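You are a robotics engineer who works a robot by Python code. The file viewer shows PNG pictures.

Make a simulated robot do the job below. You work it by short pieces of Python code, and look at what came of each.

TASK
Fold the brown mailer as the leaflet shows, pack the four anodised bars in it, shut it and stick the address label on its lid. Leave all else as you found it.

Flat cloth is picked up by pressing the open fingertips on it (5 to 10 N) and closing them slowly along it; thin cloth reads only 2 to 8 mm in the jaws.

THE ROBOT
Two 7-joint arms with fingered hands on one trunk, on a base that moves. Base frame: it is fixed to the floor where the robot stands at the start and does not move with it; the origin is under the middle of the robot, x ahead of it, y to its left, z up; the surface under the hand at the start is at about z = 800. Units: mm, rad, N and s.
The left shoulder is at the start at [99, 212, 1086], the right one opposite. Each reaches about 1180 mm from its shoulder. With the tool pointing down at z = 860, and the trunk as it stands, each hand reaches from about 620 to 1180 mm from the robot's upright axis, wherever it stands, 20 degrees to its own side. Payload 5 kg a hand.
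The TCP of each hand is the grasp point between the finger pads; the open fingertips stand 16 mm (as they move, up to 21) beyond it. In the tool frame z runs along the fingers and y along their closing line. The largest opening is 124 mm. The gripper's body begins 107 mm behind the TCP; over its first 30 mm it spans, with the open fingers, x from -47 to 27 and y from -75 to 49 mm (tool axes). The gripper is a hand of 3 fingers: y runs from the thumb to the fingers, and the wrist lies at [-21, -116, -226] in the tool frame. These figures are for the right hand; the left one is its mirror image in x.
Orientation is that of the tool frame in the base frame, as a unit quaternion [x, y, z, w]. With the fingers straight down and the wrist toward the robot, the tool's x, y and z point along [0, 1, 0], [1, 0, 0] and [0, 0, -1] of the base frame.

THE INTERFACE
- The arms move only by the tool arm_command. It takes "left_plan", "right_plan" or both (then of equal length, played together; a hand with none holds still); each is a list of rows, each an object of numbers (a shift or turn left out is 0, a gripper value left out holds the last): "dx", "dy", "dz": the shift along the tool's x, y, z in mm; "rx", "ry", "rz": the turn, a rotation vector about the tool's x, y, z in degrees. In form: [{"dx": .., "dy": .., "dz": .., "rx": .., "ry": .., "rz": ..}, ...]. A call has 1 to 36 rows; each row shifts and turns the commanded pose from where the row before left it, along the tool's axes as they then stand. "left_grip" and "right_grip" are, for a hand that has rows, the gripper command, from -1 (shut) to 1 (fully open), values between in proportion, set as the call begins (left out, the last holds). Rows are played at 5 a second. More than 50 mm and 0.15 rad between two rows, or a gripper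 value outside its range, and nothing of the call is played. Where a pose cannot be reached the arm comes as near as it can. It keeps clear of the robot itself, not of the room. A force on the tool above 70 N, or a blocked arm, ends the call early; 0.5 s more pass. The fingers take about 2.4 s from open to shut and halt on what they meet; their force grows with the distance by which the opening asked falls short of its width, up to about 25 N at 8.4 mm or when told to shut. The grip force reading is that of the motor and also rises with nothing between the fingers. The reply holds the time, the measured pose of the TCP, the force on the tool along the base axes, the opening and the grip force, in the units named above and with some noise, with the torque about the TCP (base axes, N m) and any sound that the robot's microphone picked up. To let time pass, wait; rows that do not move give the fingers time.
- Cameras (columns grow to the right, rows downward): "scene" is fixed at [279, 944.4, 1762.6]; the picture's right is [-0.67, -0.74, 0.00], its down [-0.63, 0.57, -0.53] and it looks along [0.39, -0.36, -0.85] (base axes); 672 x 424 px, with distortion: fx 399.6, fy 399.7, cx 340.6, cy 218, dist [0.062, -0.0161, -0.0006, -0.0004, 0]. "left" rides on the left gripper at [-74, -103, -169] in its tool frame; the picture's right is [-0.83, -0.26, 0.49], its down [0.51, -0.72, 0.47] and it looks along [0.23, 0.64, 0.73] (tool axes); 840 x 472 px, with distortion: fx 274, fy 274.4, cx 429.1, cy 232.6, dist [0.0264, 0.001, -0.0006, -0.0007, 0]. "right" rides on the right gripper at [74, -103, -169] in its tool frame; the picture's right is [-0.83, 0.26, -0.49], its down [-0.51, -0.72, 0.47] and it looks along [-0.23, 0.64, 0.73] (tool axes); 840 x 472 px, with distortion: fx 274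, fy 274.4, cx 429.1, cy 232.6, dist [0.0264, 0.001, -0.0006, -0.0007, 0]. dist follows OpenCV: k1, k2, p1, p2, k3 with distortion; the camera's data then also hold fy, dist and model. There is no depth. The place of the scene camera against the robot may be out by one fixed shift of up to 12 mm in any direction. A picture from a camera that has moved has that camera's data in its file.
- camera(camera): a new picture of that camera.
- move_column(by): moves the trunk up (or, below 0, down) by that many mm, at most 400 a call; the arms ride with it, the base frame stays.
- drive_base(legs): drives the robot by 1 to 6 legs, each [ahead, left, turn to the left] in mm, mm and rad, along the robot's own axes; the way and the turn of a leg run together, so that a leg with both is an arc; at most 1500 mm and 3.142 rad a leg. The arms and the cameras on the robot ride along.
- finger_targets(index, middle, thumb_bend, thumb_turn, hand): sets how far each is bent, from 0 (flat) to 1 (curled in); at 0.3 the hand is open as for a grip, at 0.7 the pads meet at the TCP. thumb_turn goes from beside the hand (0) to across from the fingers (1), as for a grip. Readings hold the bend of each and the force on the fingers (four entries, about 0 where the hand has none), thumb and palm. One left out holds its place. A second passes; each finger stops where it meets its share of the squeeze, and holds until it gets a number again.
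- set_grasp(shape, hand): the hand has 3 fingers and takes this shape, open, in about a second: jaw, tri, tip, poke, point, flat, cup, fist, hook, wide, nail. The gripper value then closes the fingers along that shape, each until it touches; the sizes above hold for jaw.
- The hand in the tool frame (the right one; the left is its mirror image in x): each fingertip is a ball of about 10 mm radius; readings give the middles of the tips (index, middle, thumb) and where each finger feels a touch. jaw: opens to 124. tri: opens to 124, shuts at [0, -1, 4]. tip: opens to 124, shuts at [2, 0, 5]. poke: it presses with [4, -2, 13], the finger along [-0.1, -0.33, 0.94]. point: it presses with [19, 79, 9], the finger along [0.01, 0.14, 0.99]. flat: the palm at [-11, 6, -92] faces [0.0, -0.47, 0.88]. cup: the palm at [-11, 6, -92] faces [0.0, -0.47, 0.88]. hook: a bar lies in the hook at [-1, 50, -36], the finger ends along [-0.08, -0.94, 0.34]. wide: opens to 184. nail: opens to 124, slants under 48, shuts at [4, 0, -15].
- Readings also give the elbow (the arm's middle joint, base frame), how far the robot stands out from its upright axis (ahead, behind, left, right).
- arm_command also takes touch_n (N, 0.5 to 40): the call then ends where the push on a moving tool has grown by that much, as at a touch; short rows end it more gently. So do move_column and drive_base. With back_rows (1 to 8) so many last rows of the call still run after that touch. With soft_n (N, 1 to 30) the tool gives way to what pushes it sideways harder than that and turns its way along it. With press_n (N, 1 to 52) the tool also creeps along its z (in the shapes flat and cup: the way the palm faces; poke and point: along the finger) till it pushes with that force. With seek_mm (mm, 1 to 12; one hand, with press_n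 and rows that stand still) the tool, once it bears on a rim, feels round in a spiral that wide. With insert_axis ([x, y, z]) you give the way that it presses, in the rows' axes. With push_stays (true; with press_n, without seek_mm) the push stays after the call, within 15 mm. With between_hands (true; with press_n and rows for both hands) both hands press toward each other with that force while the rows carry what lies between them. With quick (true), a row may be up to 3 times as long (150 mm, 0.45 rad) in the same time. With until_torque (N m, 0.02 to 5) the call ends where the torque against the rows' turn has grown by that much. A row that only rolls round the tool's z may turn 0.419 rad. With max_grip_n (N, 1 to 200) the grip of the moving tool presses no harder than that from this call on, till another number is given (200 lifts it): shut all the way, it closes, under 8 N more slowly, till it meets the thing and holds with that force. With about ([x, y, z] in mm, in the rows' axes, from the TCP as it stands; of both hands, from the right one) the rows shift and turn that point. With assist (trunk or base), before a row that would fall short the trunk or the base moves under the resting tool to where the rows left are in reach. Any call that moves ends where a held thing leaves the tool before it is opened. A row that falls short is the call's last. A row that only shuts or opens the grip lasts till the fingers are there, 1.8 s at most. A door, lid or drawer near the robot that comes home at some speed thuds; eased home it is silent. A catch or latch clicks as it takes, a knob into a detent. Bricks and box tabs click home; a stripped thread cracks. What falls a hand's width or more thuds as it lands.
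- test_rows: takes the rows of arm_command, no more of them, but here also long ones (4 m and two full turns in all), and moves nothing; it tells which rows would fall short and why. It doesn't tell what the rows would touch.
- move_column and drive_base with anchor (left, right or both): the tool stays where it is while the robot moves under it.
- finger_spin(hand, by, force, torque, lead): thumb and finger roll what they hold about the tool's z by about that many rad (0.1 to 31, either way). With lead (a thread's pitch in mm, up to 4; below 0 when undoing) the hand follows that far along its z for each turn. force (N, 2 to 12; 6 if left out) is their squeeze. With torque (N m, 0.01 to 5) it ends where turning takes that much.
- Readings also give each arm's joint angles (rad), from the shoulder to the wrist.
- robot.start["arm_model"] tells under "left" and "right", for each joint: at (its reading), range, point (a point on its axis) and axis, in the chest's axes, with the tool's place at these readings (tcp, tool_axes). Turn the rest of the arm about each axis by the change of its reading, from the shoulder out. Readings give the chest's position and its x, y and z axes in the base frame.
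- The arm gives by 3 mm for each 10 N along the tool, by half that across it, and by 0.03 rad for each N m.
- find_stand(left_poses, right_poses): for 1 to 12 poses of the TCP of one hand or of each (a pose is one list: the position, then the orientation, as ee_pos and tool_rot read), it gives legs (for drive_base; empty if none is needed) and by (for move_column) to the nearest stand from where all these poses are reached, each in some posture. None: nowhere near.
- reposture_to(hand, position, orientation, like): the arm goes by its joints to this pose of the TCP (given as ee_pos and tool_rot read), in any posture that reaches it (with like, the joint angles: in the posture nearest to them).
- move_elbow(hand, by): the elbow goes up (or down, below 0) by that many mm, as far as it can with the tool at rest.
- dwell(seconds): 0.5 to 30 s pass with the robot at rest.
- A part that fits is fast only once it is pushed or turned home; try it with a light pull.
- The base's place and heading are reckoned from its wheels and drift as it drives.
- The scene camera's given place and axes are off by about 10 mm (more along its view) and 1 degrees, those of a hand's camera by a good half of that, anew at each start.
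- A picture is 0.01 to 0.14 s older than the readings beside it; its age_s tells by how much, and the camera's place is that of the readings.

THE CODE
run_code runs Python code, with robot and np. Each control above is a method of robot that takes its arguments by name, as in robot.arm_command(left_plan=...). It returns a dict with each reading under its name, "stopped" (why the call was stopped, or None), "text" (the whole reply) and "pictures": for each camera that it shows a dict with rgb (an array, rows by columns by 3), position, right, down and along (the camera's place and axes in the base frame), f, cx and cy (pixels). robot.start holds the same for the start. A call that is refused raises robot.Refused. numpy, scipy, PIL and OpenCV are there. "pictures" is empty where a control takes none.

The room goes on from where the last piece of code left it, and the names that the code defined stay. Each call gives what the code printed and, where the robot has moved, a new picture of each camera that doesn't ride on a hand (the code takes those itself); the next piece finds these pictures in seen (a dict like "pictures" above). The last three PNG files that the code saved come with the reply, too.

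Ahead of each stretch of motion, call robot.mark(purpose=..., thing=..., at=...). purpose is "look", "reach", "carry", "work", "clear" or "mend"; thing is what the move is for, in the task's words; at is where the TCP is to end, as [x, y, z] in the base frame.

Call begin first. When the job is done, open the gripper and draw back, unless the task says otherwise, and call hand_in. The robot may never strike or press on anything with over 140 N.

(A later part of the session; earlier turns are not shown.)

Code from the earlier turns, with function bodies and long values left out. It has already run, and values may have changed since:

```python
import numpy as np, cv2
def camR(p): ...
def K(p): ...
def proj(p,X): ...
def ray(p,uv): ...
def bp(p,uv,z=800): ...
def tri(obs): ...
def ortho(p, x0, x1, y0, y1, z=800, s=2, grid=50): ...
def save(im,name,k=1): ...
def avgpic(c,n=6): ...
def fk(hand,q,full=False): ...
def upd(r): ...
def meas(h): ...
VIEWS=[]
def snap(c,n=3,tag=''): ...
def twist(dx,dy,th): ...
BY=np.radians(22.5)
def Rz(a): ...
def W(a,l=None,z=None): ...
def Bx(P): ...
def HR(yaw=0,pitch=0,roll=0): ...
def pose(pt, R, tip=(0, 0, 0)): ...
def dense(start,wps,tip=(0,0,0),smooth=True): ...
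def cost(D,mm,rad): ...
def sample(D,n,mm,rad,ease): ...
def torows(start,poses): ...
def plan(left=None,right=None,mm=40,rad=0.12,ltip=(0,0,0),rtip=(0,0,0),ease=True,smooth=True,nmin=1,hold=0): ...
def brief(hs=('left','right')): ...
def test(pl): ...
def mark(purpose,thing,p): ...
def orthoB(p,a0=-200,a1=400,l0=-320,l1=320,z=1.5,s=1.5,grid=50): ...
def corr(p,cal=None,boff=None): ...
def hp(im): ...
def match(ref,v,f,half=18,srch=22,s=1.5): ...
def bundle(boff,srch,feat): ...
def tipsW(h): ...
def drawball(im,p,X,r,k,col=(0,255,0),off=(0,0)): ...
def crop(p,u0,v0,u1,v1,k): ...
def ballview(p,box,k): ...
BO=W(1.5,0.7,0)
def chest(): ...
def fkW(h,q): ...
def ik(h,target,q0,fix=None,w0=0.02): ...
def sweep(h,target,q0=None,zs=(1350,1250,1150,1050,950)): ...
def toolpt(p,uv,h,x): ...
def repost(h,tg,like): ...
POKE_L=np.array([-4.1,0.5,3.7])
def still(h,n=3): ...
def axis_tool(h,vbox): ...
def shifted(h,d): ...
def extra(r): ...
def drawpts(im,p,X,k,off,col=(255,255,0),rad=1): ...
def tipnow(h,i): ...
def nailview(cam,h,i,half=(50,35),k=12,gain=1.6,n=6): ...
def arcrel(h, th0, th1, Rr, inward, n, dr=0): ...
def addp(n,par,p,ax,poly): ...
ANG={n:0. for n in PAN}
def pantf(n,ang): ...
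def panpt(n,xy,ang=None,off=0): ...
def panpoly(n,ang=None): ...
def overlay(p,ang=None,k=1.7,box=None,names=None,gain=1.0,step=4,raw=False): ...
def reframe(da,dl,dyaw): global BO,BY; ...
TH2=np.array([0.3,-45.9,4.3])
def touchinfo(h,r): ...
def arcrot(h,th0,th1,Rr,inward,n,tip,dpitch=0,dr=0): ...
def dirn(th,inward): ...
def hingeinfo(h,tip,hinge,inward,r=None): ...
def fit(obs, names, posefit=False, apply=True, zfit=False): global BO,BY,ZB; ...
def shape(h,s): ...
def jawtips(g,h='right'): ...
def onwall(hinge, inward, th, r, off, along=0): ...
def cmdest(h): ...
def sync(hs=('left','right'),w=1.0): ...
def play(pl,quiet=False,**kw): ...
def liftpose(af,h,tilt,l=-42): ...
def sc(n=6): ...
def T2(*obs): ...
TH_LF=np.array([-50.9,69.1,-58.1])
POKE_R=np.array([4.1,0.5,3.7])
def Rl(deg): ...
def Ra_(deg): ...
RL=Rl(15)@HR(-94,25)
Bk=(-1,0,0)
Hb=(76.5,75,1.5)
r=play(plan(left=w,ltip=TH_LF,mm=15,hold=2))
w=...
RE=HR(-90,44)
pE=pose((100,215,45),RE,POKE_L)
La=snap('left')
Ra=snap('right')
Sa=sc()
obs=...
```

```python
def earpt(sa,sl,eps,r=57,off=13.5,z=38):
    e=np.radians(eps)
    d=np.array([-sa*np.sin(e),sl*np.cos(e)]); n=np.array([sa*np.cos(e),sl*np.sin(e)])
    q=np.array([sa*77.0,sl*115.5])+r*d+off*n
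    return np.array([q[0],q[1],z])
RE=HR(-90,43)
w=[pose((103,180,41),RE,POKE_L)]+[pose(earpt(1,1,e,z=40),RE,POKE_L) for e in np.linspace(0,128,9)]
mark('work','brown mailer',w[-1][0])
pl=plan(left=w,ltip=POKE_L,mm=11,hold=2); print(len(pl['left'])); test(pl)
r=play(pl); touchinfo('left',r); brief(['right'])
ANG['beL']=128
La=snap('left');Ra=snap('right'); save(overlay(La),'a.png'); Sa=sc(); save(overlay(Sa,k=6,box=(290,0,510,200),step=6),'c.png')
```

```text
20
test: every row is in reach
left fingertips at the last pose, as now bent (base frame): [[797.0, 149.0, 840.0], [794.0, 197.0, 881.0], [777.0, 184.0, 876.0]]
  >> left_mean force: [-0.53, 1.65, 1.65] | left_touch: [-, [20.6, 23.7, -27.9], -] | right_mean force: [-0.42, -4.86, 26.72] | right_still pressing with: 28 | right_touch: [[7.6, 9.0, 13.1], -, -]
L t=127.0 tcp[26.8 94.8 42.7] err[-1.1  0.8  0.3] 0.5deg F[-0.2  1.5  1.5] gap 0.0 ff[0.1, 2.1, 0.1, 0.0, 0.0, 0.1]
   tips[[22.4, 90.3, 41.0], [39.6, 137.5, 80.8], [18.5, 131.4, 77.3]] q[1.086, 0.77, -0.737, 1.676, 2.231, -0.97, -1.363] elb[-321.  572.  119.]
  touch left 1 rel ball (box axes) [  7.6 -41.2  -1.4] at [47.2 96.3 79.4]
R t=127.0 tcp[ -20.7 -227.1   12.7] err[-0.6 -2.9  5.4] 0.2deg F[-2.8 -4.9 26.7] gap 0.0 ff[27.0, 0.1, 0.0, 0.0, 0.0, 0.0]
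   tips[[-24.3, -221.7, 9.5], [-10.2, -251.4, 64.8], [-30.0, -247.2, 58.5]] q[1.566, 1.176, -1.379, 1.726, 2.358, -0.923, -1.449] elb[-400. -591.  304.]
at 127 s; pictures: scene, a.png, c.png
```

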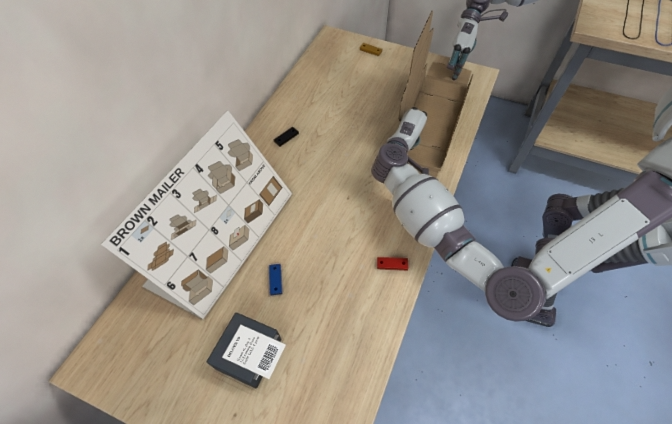

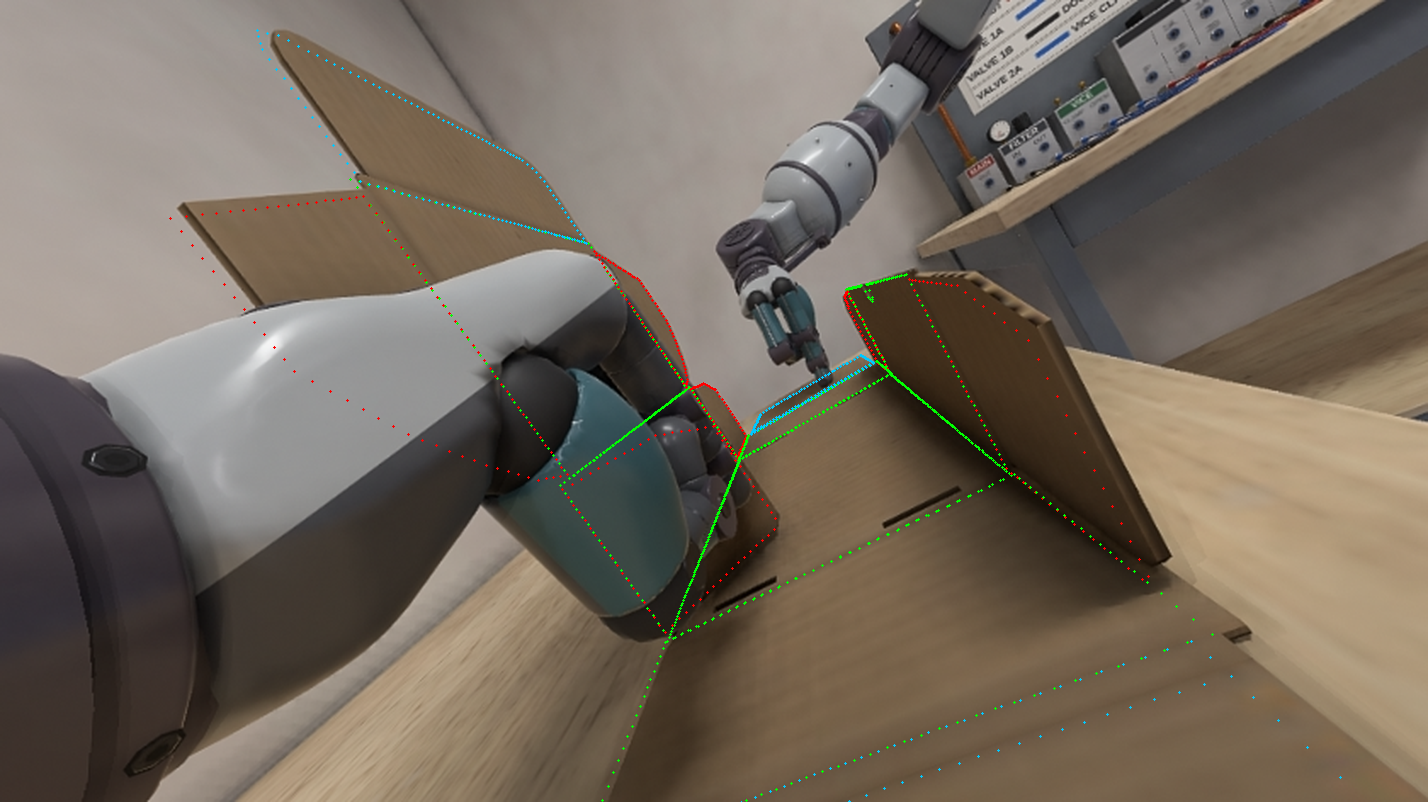

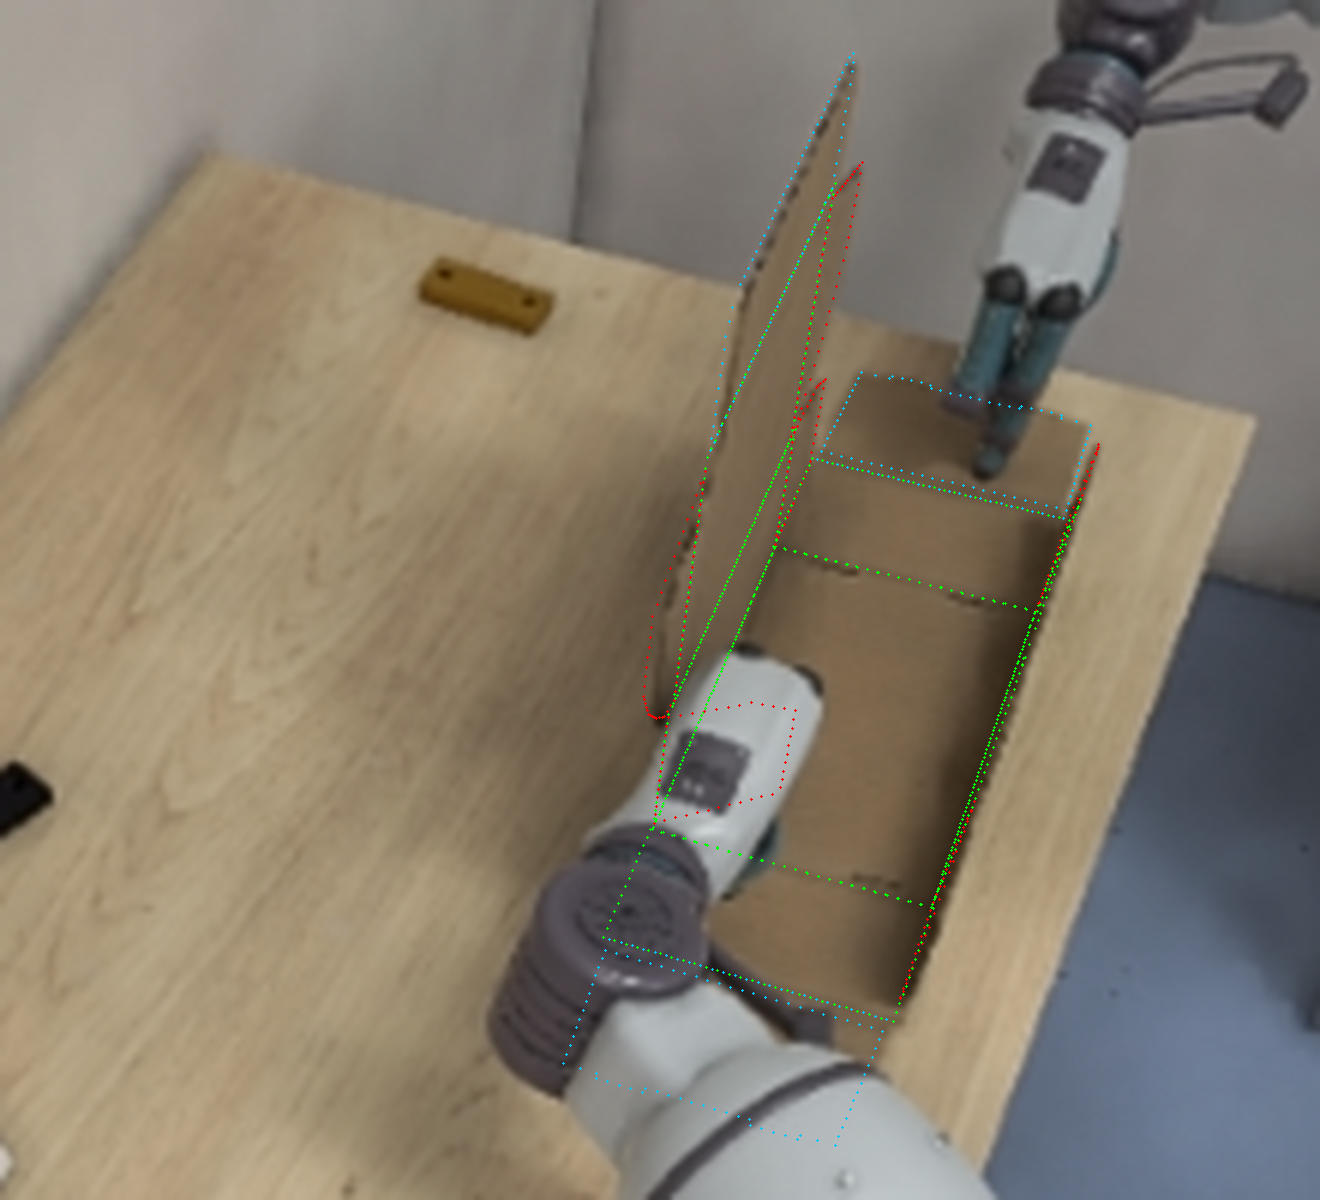

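```python
reframe(-2.5,0,0.7)
w=[pose(earpt(1,1,105,z=42),RE,POKE_L),pose((14,140,43),RE,POKE_L),pose((-15,200,45),RE,POKE_L),pose((-65,222,45),RE,POKE_L),pose((-102,212,45),RE,POKE_L)]
mark('reach','brown mailer',w[-1][0])
play(plan(left=w,ltip=POKE_L,mm=25))
ANG['beL']=88
La=snap('left');Ra=snap('right'); save(overlay(La),'a.png'); save(overlay(Ra),'b.png'); Sa=sc(); save(overlay(Sa,k=6,box=(290,0,510,200),step=6),'c.png')
```

```text
>> right_still pressing with: 28 | right_touch: [[5.9, 9.4, 13.2], -, -]
L t=129.6 tcp[-96.8 216.2  46.9] err[ 1.   1.4 -0.5] 0.3deg F[ 0.4 -0.3  0.4] gap 0.0 ff[0.0, 0.0, 0.0, 0.0, 0.0, 0.0]
   tips[[-100.3, 211.5, 44.8], [-83.5, 258.0, 85.7], [-104.5, 253.0, 81.5]] q[0.733, 1.107, -0.536, 1.944, 2.457, -0.949, -1.548] elb[-439.  688.  189.]
at 130 s; pictures: scene, a.png, b.png, c.png
```

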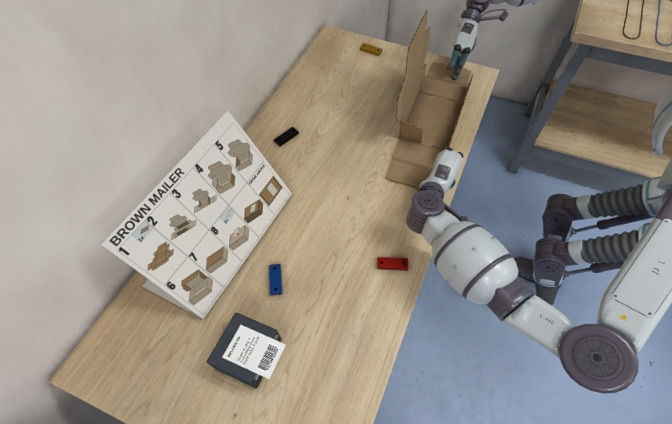

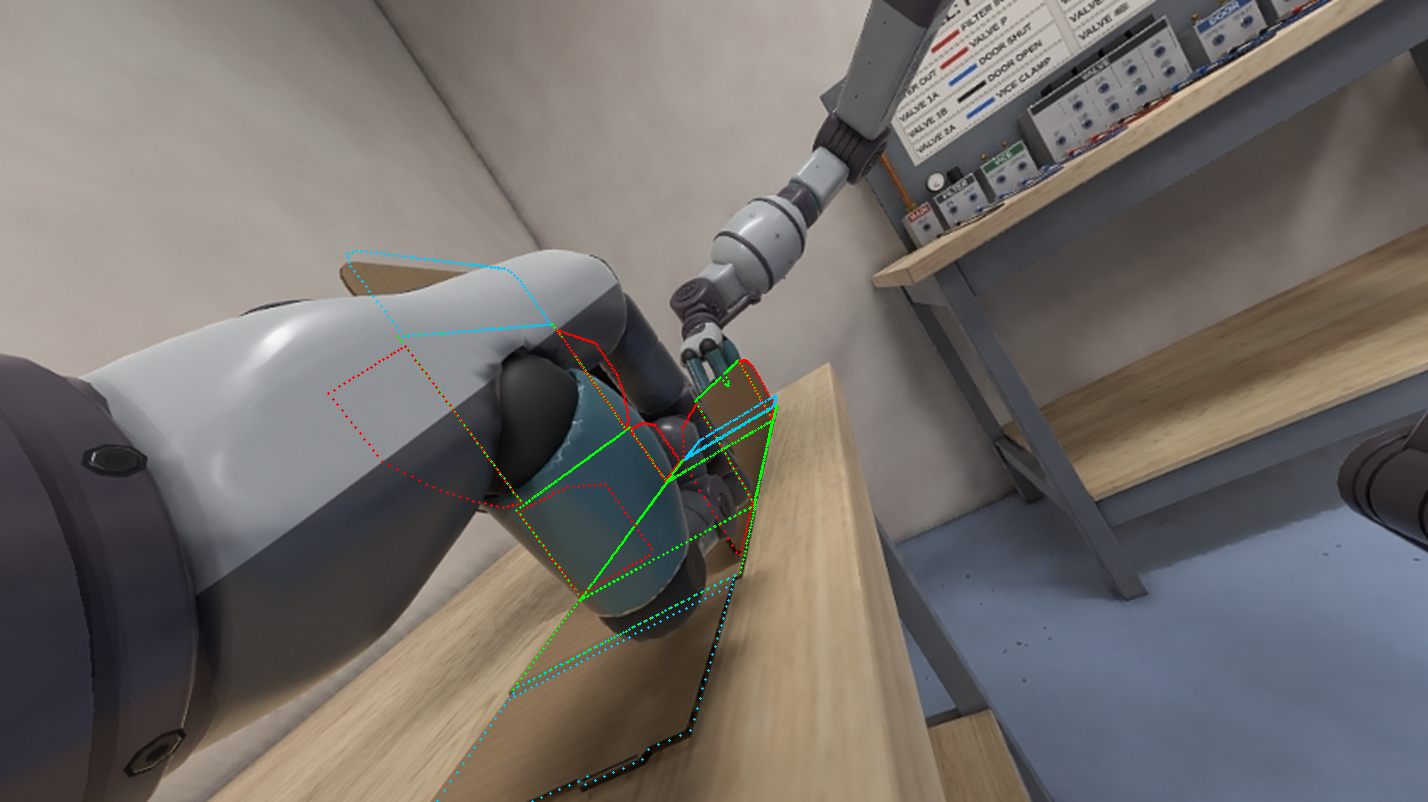

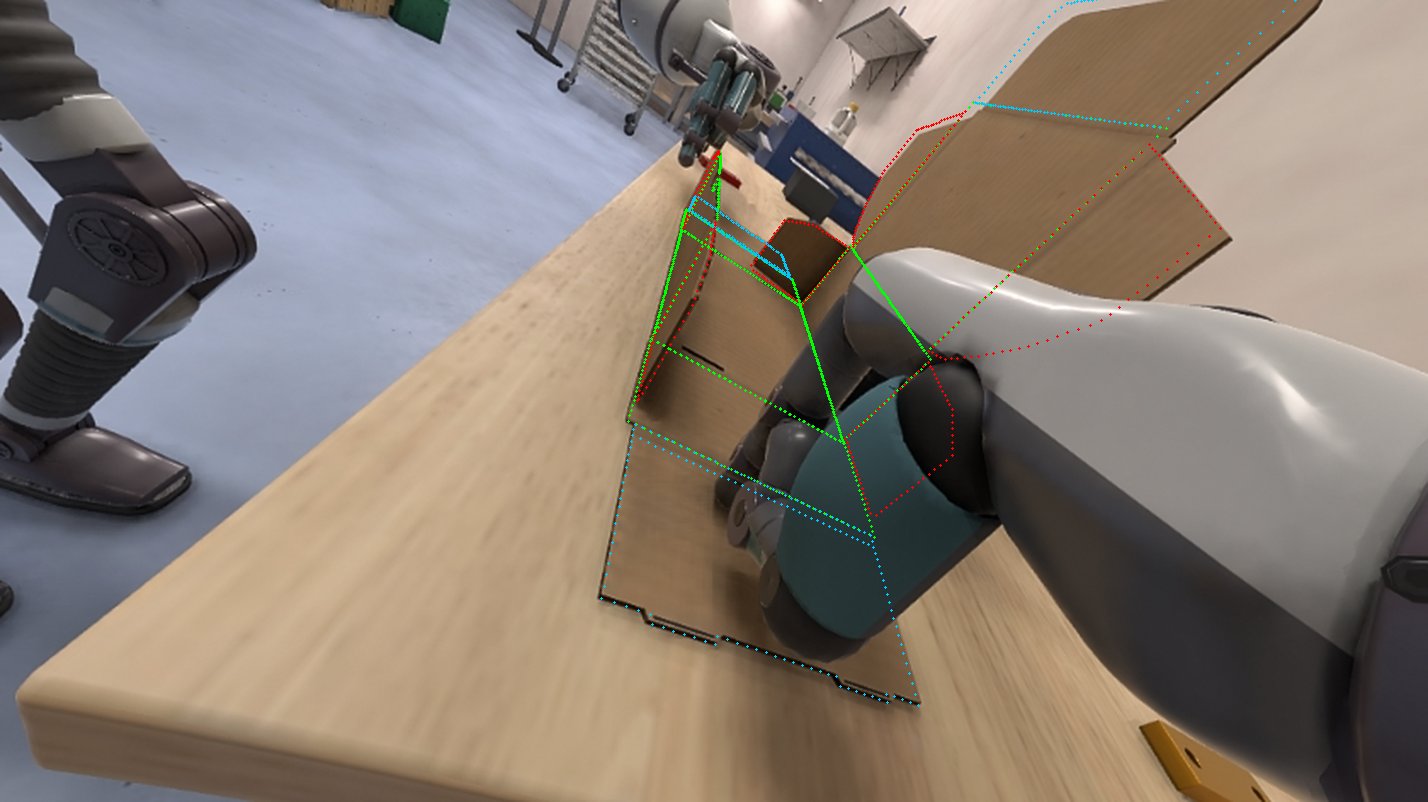

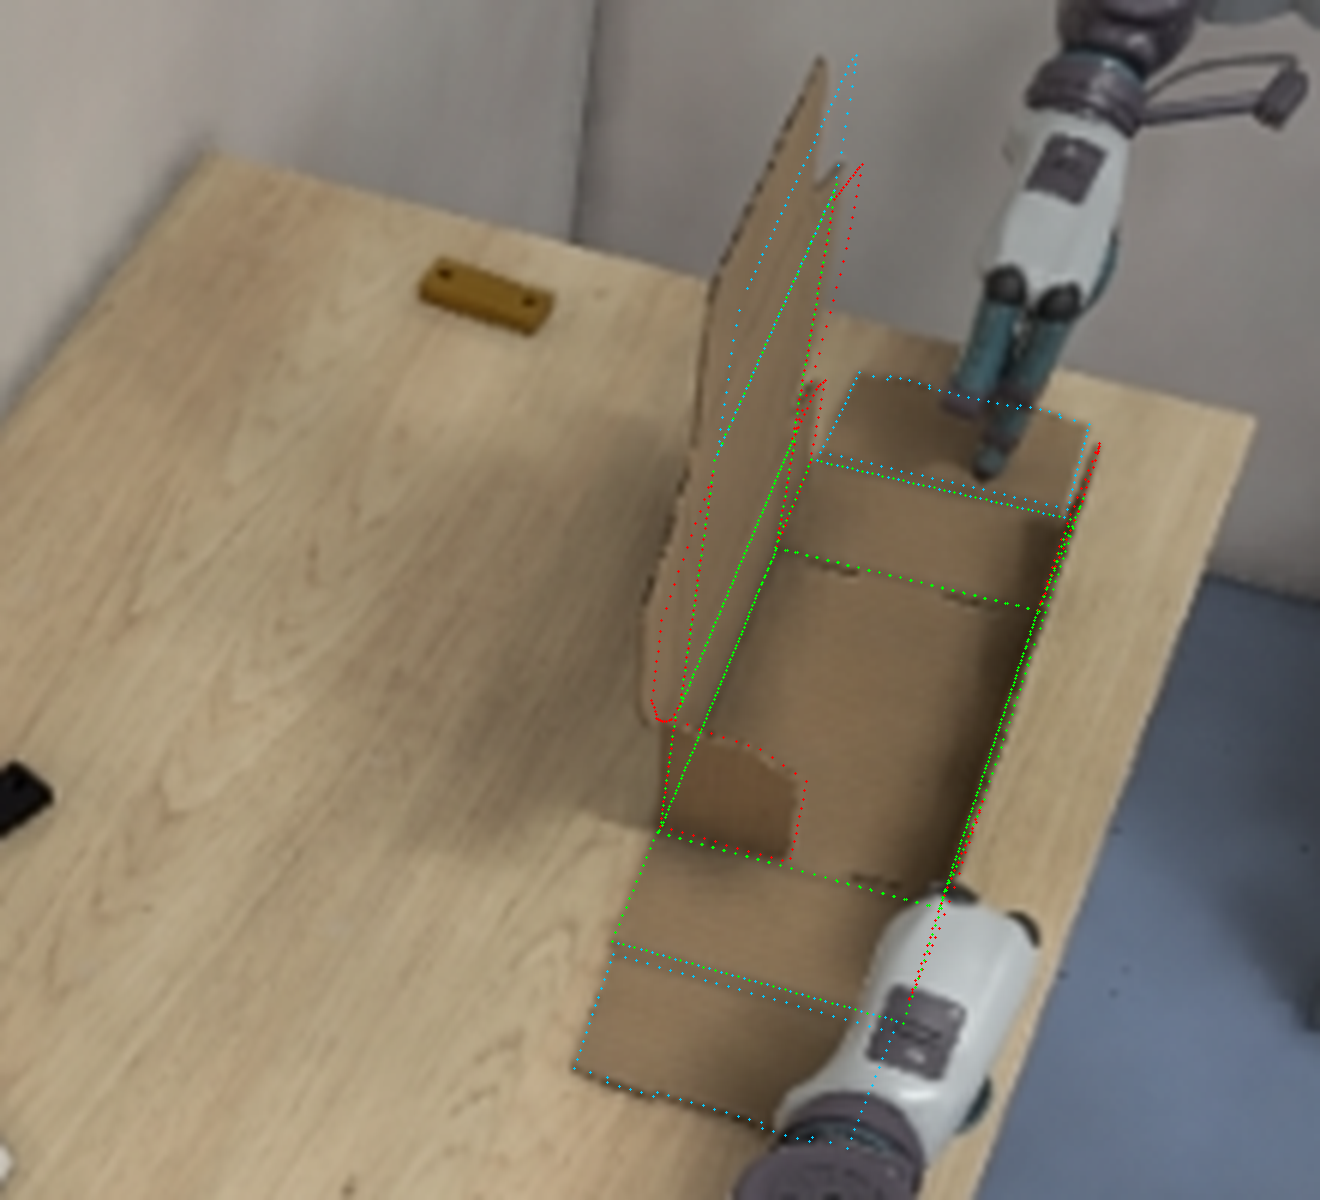

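```python
ANG['back']=87; ANG['beL']=87
RE=HR(-90,43)
w=[pose((-98,182,44),RE,POKE_L)]+[pose(earpt(-1,1,e,z=43)+np.array([-2,0,0]),RE,POKE_L) for e in np.linspace(0,130,9)]
mark('work','brown mailer',w[-1][0])
pl=plan(left=w,ltip=POKE_L,mm=11,hold=2); test(pl)
r=play(pl); touchinfo('left',r)
ANG['feL']=128
La=snap('left');Ra=snap('right'); save(overlay(La),'a.png'); save(overlay(Ra,k=4,box=(340,30,560,260)),'b.png')
```

```text
test: every row is in reach
left fingertips at the last pose, as now bent (base frame): [[750.0, 123.0, 844.0], [746.0, 172.0, 884.0], [729.0, 158.0, 879.0]]
  >> left_mean force: [0.1, 0.62, 0.19] | left_touch: [[-8.2, 6.7, 15.7], -, -] | right_mean force: [-1.17, -4.2, 27.98] | right_still pressing with: 28 | right_touch: [[7.0, 9.0, 14.3], -, -]
L t=134.1 tcp[-22.3  93.7  47. ] err[0.2 1.6 1.6] 0.2deg F[ 1.   2.  -0.8] gap 0.0 ff[1.0, 0.0, 0.0, 0.0, 0.0, 0.1]
   tips[[-26.3, 89.1, 45.6], [-9.8, 135.8, 85.7], [-30.7, 130.4, 81.5]] q[1.007, 0.852, -0.735, 1.836, 2.231, -0.864, -1.34] elb[-348.  605.  125.]
  touch left 0 rel ball (box axes) [ -4.2 -11.   -5.5] at [-30.5  78.1  40.1]
at 134 s; pictures: scene, a.png, b.png
```

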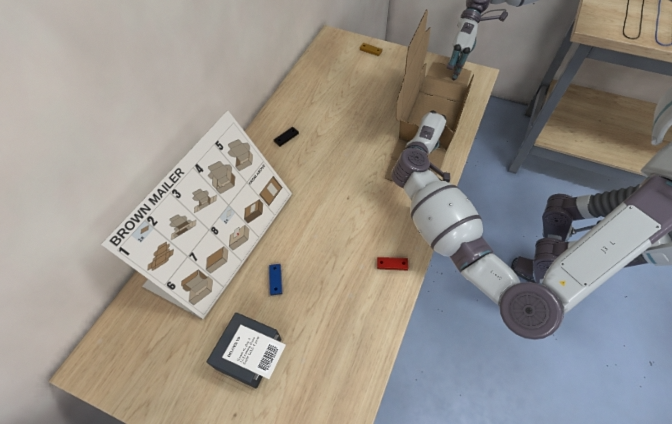

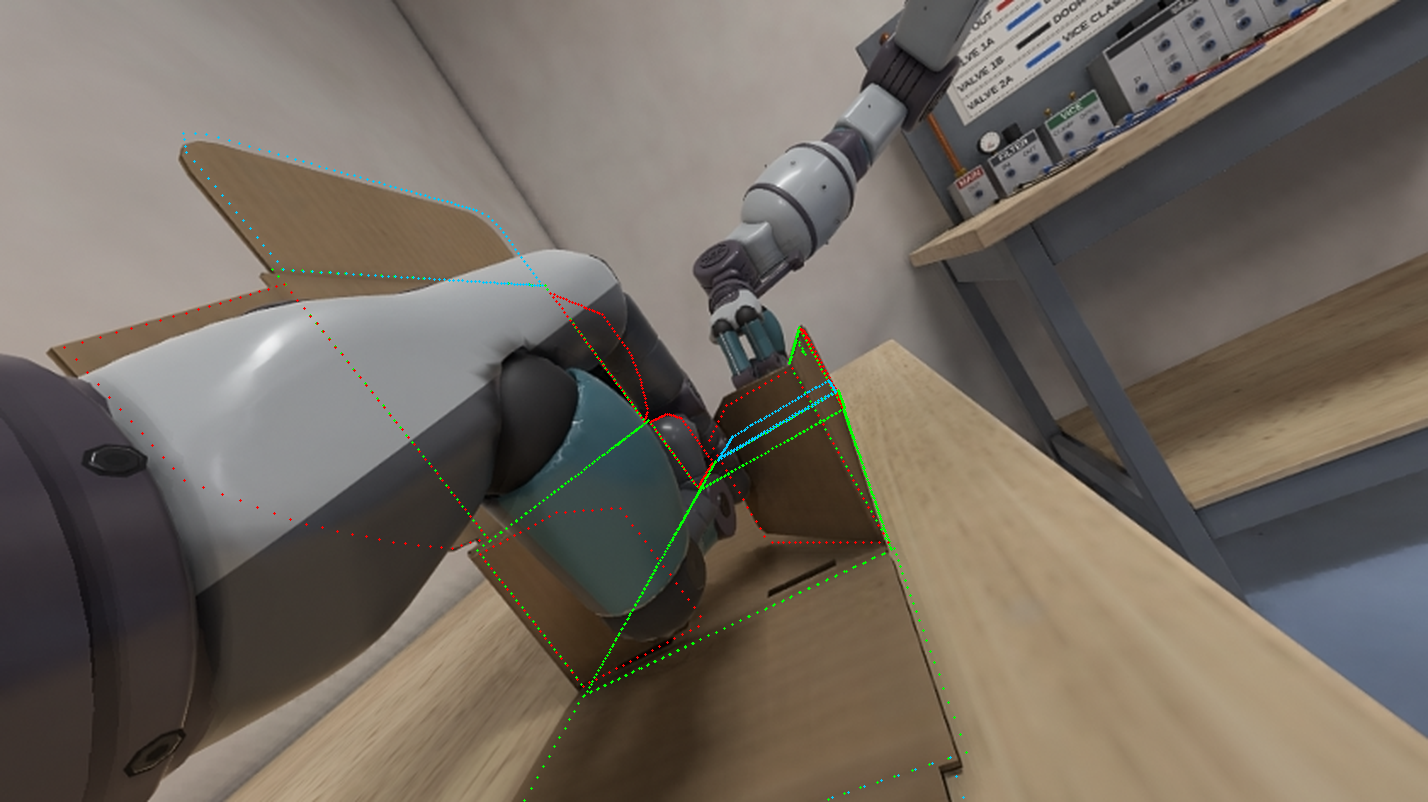

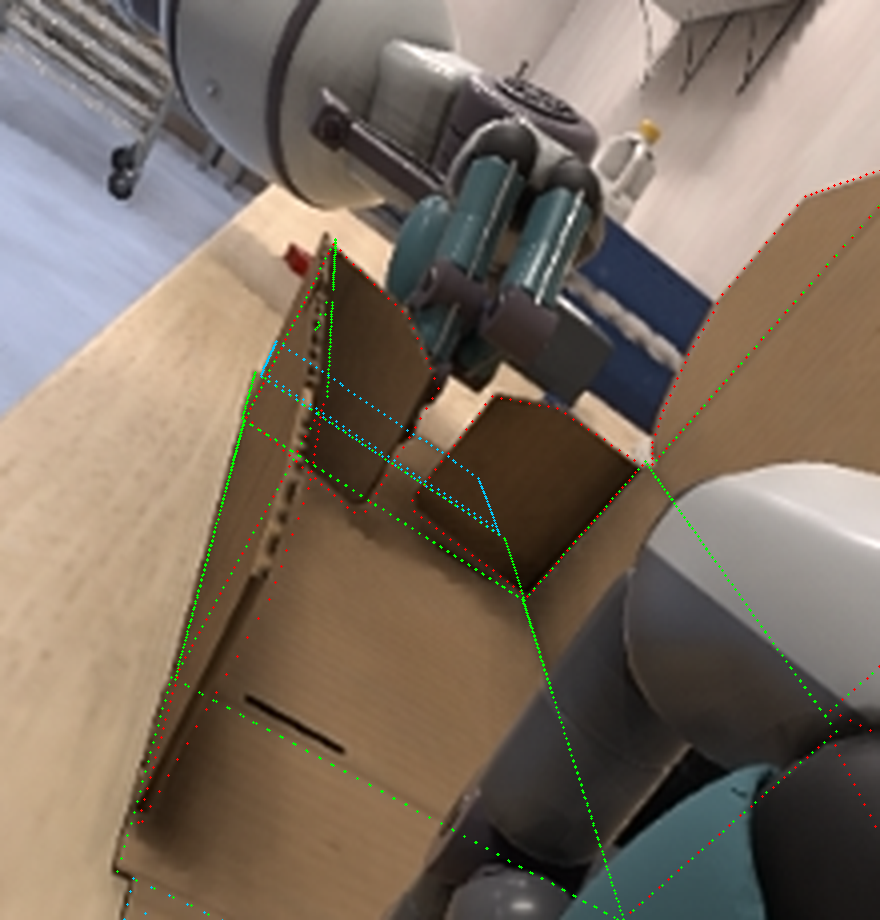

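```python
RH=HR(-80,2)
w=[pose((-22,112,60),HR(-90,40),POKE_L),pose((-18,118,100),HR(-88,28),POKE_L),pose((-12,65,100),HR(-83,10),POKE_L),pose((-10,46,55),RH,POKE_L),pose((-10,45,17),RH,POKE_L)]
mark('reach','brown mailer',w[-1][0])
pl=plan(left=w,ltip=POKE_L,mm=25); test(pl); play(pl,quiet=True)
r=play(still('left',5),press_n=26,push_stays=True,insert_axis=axis_tool('left',(0,0,-1))); touchinfo('left',r)
ANG['feL']=87
La=snap('left');Ra=snap('right'); save(overlay(La),'a.png'); save(overlay(Ra),'b.png')
```

```text
test: every row is in reach
left fingertips at the last pose, as now bent (base frame): [[786.0, 88.0, 815.0], [794.0, 106.0, 877.0], [777.0, 94.0, 870.0]]
  >> left_mean force: [0.08, -0.48, 18.81] | left_still pressing with: 26 | left_touch: [[-9.0, 1.9, 14.4], -, -] | right_mean force: [1.31, -2.53, 27.18] | right_still pressing with: 28 | right_touch: [[7.2, 9.3, 14.0], -, -]
L t=138.4 tcp[-6.6 42.7 17. ] err[-0.5 -3.4 -3.5] 0.6deg F[ 0.8 -0.6 26.1] gap 0.0 ff[26.0, 0.0, 0.1, 0.0, 0.0, 0.1]
   tips[[-11.9, 43.4, 14.0], [4.7, 51.6, 73.7], [-15.2, 47.5, 66.0]] q[1.477, 0.752, -1.18, 1.943, 1.34, -1.012, -0.3] elb[-214.  556.  200.]
  touch left 0 rel ball (box axes) [ -3.1  -4.7 -11.3] at [-15.   38.7   2.7]
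at 138 s; pictures: scene, a.png, b.png
```

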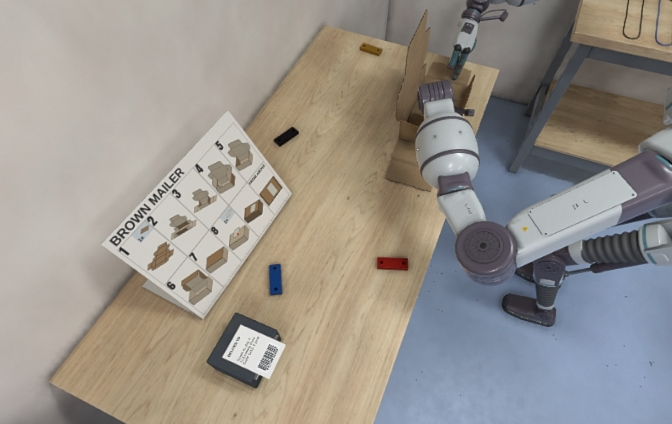

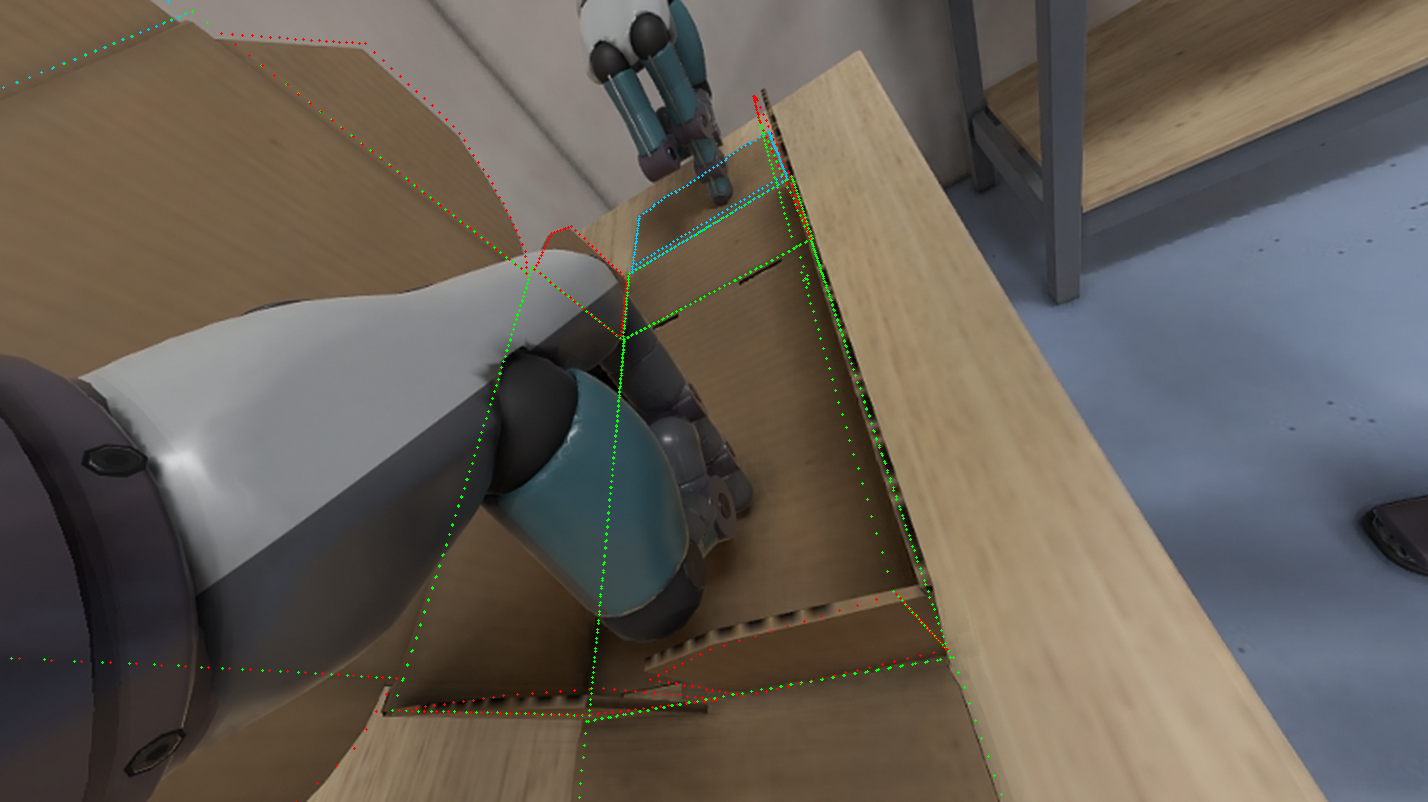

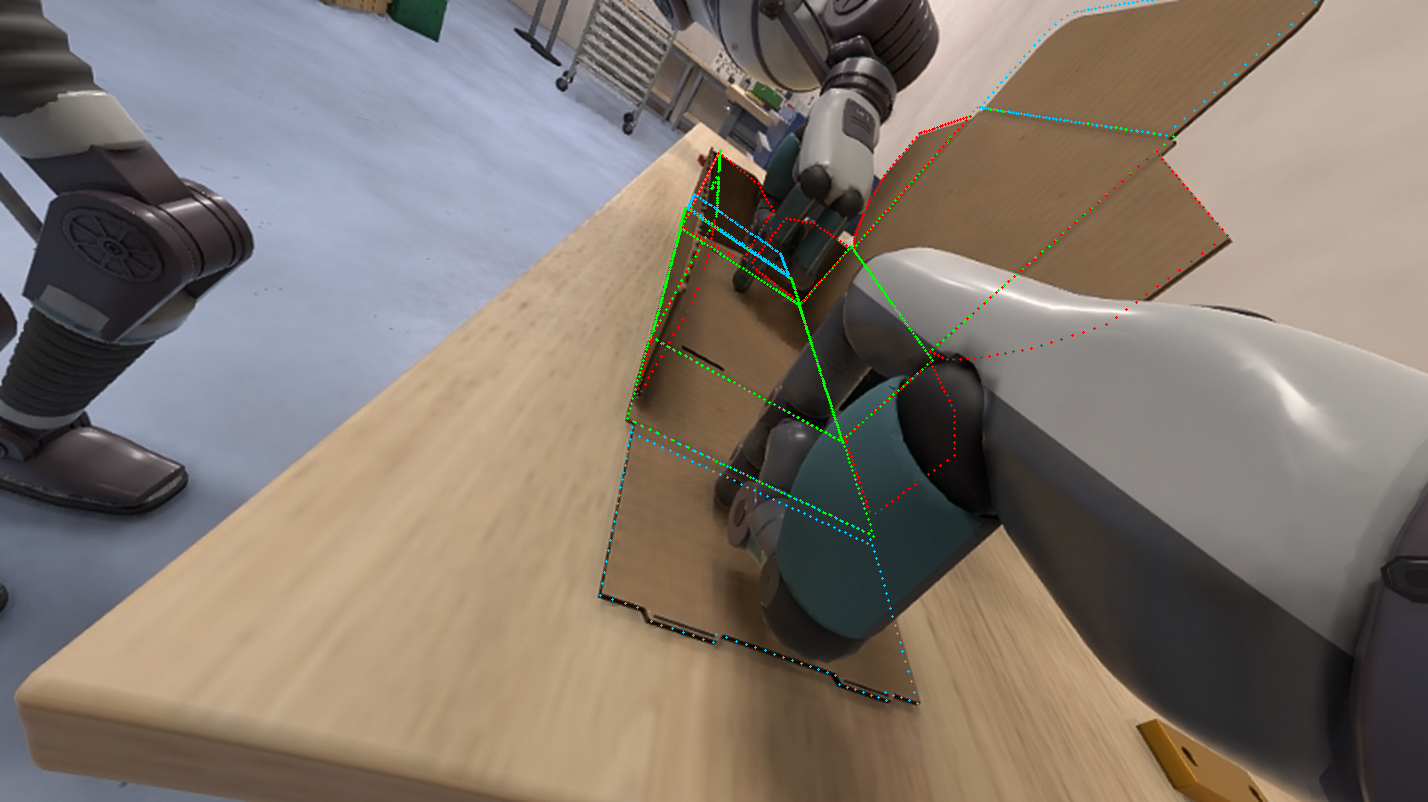

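```python
Lp=VIEWS[-4]; print(Lp['cam'])
save(crop(Sa,540,0,672,90,8),'a.png')
print(T2((Lp,(912,257),1.7,(0,0)),(Sa,(570.5,38),1,(0,0))))
RER=HR(90,43)
for pt in [(100,-180,41),(-102,-212,45),(-22,-90,43)]: sweep('right',pose(pt,RER,POKE_R),zs=(1100,1000))
sweep('right',pose((0,-292,13),HR(73,38),TH2),zs=(1100,1000))
print(Bx(chest()[0]))
```

```text
left
(array([-313. , -496.6,   63.9]), [[18.2, -10.2], [-13.2, -4.8]])
   1100 [ 1.66  0.87 -1.46  1.21  2.86 -1.24 -1.83] err 3.2 margin 0.00 elbow [-287. -508.  270.]
   1000 [ 1.41  0.81 -1.01  1.2   2.56 -1.32 -1.66] err 0.0 margin 0.30 elbow [-307. -489.  200.]
   1100 [ 1.39  1.27 -1.32  1.75  2.85 -1.09 -1.89] err 0.0 margin 0.01 elbow [-459. -602.  300.]
   1000 [ 0.84  1.11 -0.58  1.75  2.53 -1.2  -1.63] err 0.0 margin 0.33 elbow [-497. -575.  200.]
   1100 [ 1.61  1.03 -1.52  1.69  2.86 -0.9  -1.83] err 2.5 margin 0.00 elbow [-350. -554.  281.]
   1000 [ 1.26  0.97 -1.03  1.69  2.56 -1.   -1.6 ] err 0.0 margin 0.30 elbow [-383. -537.  200.]
   1100 [ 1.46  1.23 -1.32  1.63  2.84 -0.88 -1.78] err 0.0 margin 0.03 elbow [-439. -597.  300.]
   1000 [ 0.96  1.08 -0.6   1.63  2.44 -1.01 -1.5 ] err 0.0 margin 0.43 elbow [-469. -569.  200.]
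[-579.15691987   63.64031847  415.8       ]
at 138 s; pictures: a.png
```

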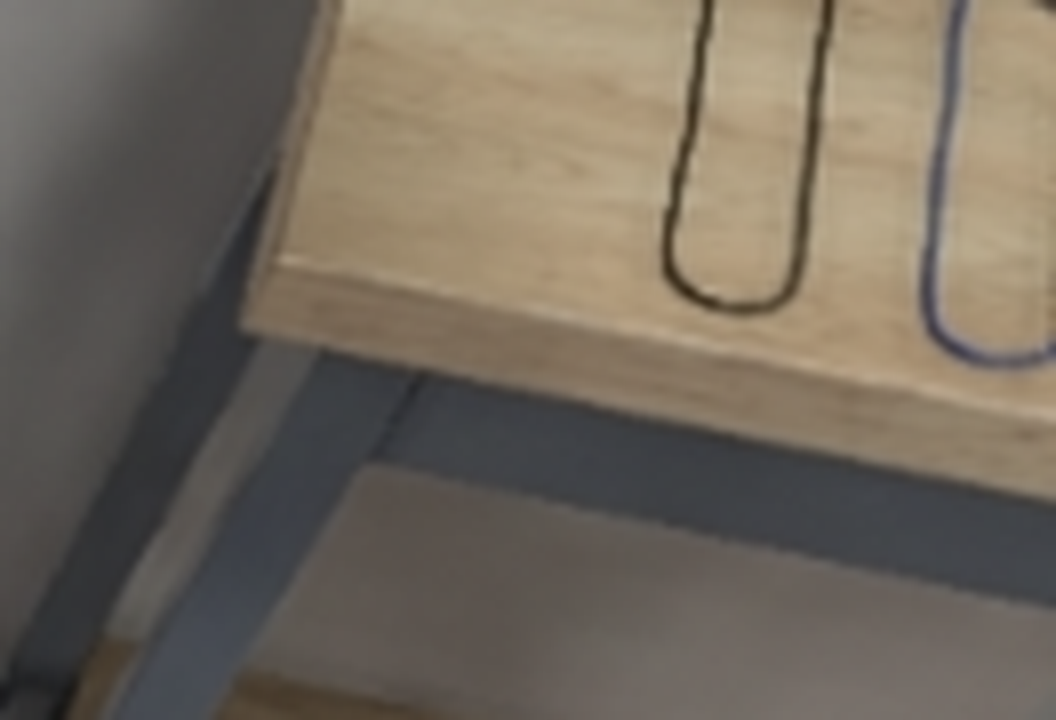

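```python
print(T2((Lp,(978,228),1.7,(0,0)),(Sa,(272,260),8,(540,0))))
print(T2((Lp,(986,248),1.7,(0,0)),(Sa,(245,328),8,(540,0))))
```

```text
(array([-374. , -542.9,   48.6]), [[-1.0, 0.3], [0.6, 0.4]])
(array([-375.7, -549.4,   13.5]), [[0.5, -0.1], [-0.2, -0.2]])
at 138 s; pictures: none, as the robot has not moved
```

```python
ANG['front']=83.5; ANG['feL']=89; ANG['beL']=83.5; ANG['back']=86.5
sync(['right'])
RER=HR(86,42)
w=[pose((-15,-224,32),HR(86,25),POKE_R),pose((65,-226,42),HR(86,38),POKE_R),pose((103,-212,42),RER,POKE_R),pose((102,-182,42),RER,POKE_R)]
mark('reach','brown mailer',w[-1][0])
pl=plan(right=w,rtip=POKE_R,mm=28); test(pl); play(pl)
w=[pose(earpt(1,-1,e,z=42)+np.array([2,0,0]),RER,POKE_R) for e in np.linspace(0,133,9)]
mark('work','brown mailer',w[-1][0])
pl=plan(right=w,rtip=POKE_R,mm=11,hold=2); test(pl)
r=play(pl); touchinfo('right',r)
ANG['beR']=131
La=snap('left');Ra=snap('right'); save(overlay(La),'a.png'); save(overlay(Ra),'b.png')
```

```text
test: every row is in reach
right fingertips at the last pose, as now bent (base frame): [[982.0, -61.0, 835.0], [1015.0, -98.0, 877.0], [994.0, -102.0, 871.0]]
  >> left_still pressing with: 26 | left_touch: [[-7.3, 3.6, 15.8], -, -]
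R t=141.5 tcp[ 105.6 -186.1   35.8] err[-0.3 -1.  -8.6] 0.9deg F[ 0.8 -0.   1.4] gap 0.0 ff[0.1, 0.0, 0.0, 0.1, 0.0, 0.0]
   tips[[101.9, -183.6, 33.8], [115.7, -227.5, 75.9], [95.9, -221.8, 70.8]] q[1.37, 0.824, -0.967, 1.246, 2.512, -1.248, -1.621] elb[-318. -496.  192.]
  !! off by right 9.0
test: every row is in reach
right fingertips at the last pose, as now bent (base frame): [[875.0, -10.0, 838.0], [907.0, -44.0, 880.0], [886.0, -48.0, 875.0]]
  >> left_mean force: [-4.66, 0.18, 27.07] | left_still pressing with: 26 | left_touch: [[-7.9, 4.3, 14.5], -, -] | right_mean force: [0.18, -1.82, 1.7] | right_touch: [-, [-20.9, 24.7, -27.4], -]
R t=145.5 tcp[ 32.4 -89.2  41. ] err[ 0.4  0.5 -3.4] 0.4deg F[-0.7 -1.9  1.5] gap 0.0 ff[0.0, 2.5, 0.0, 0.1, 0.1, 0.0]
   tips[[27.0, -84.3, 38.9], [42.5, -130.9, 80.8], [22.7, -125.1, 75.7]] q[1.262, 0.887, -0.969, 1.599, 2.466, -0.986, -1.527] elb[-360. -517.  181.]
  touch right 1 rel ball (box axes) [10.7 40.6 -2.9] at [ 53.3 -90.3  77.9]
at 146 s; pictures: scene, a.png, b.png
```

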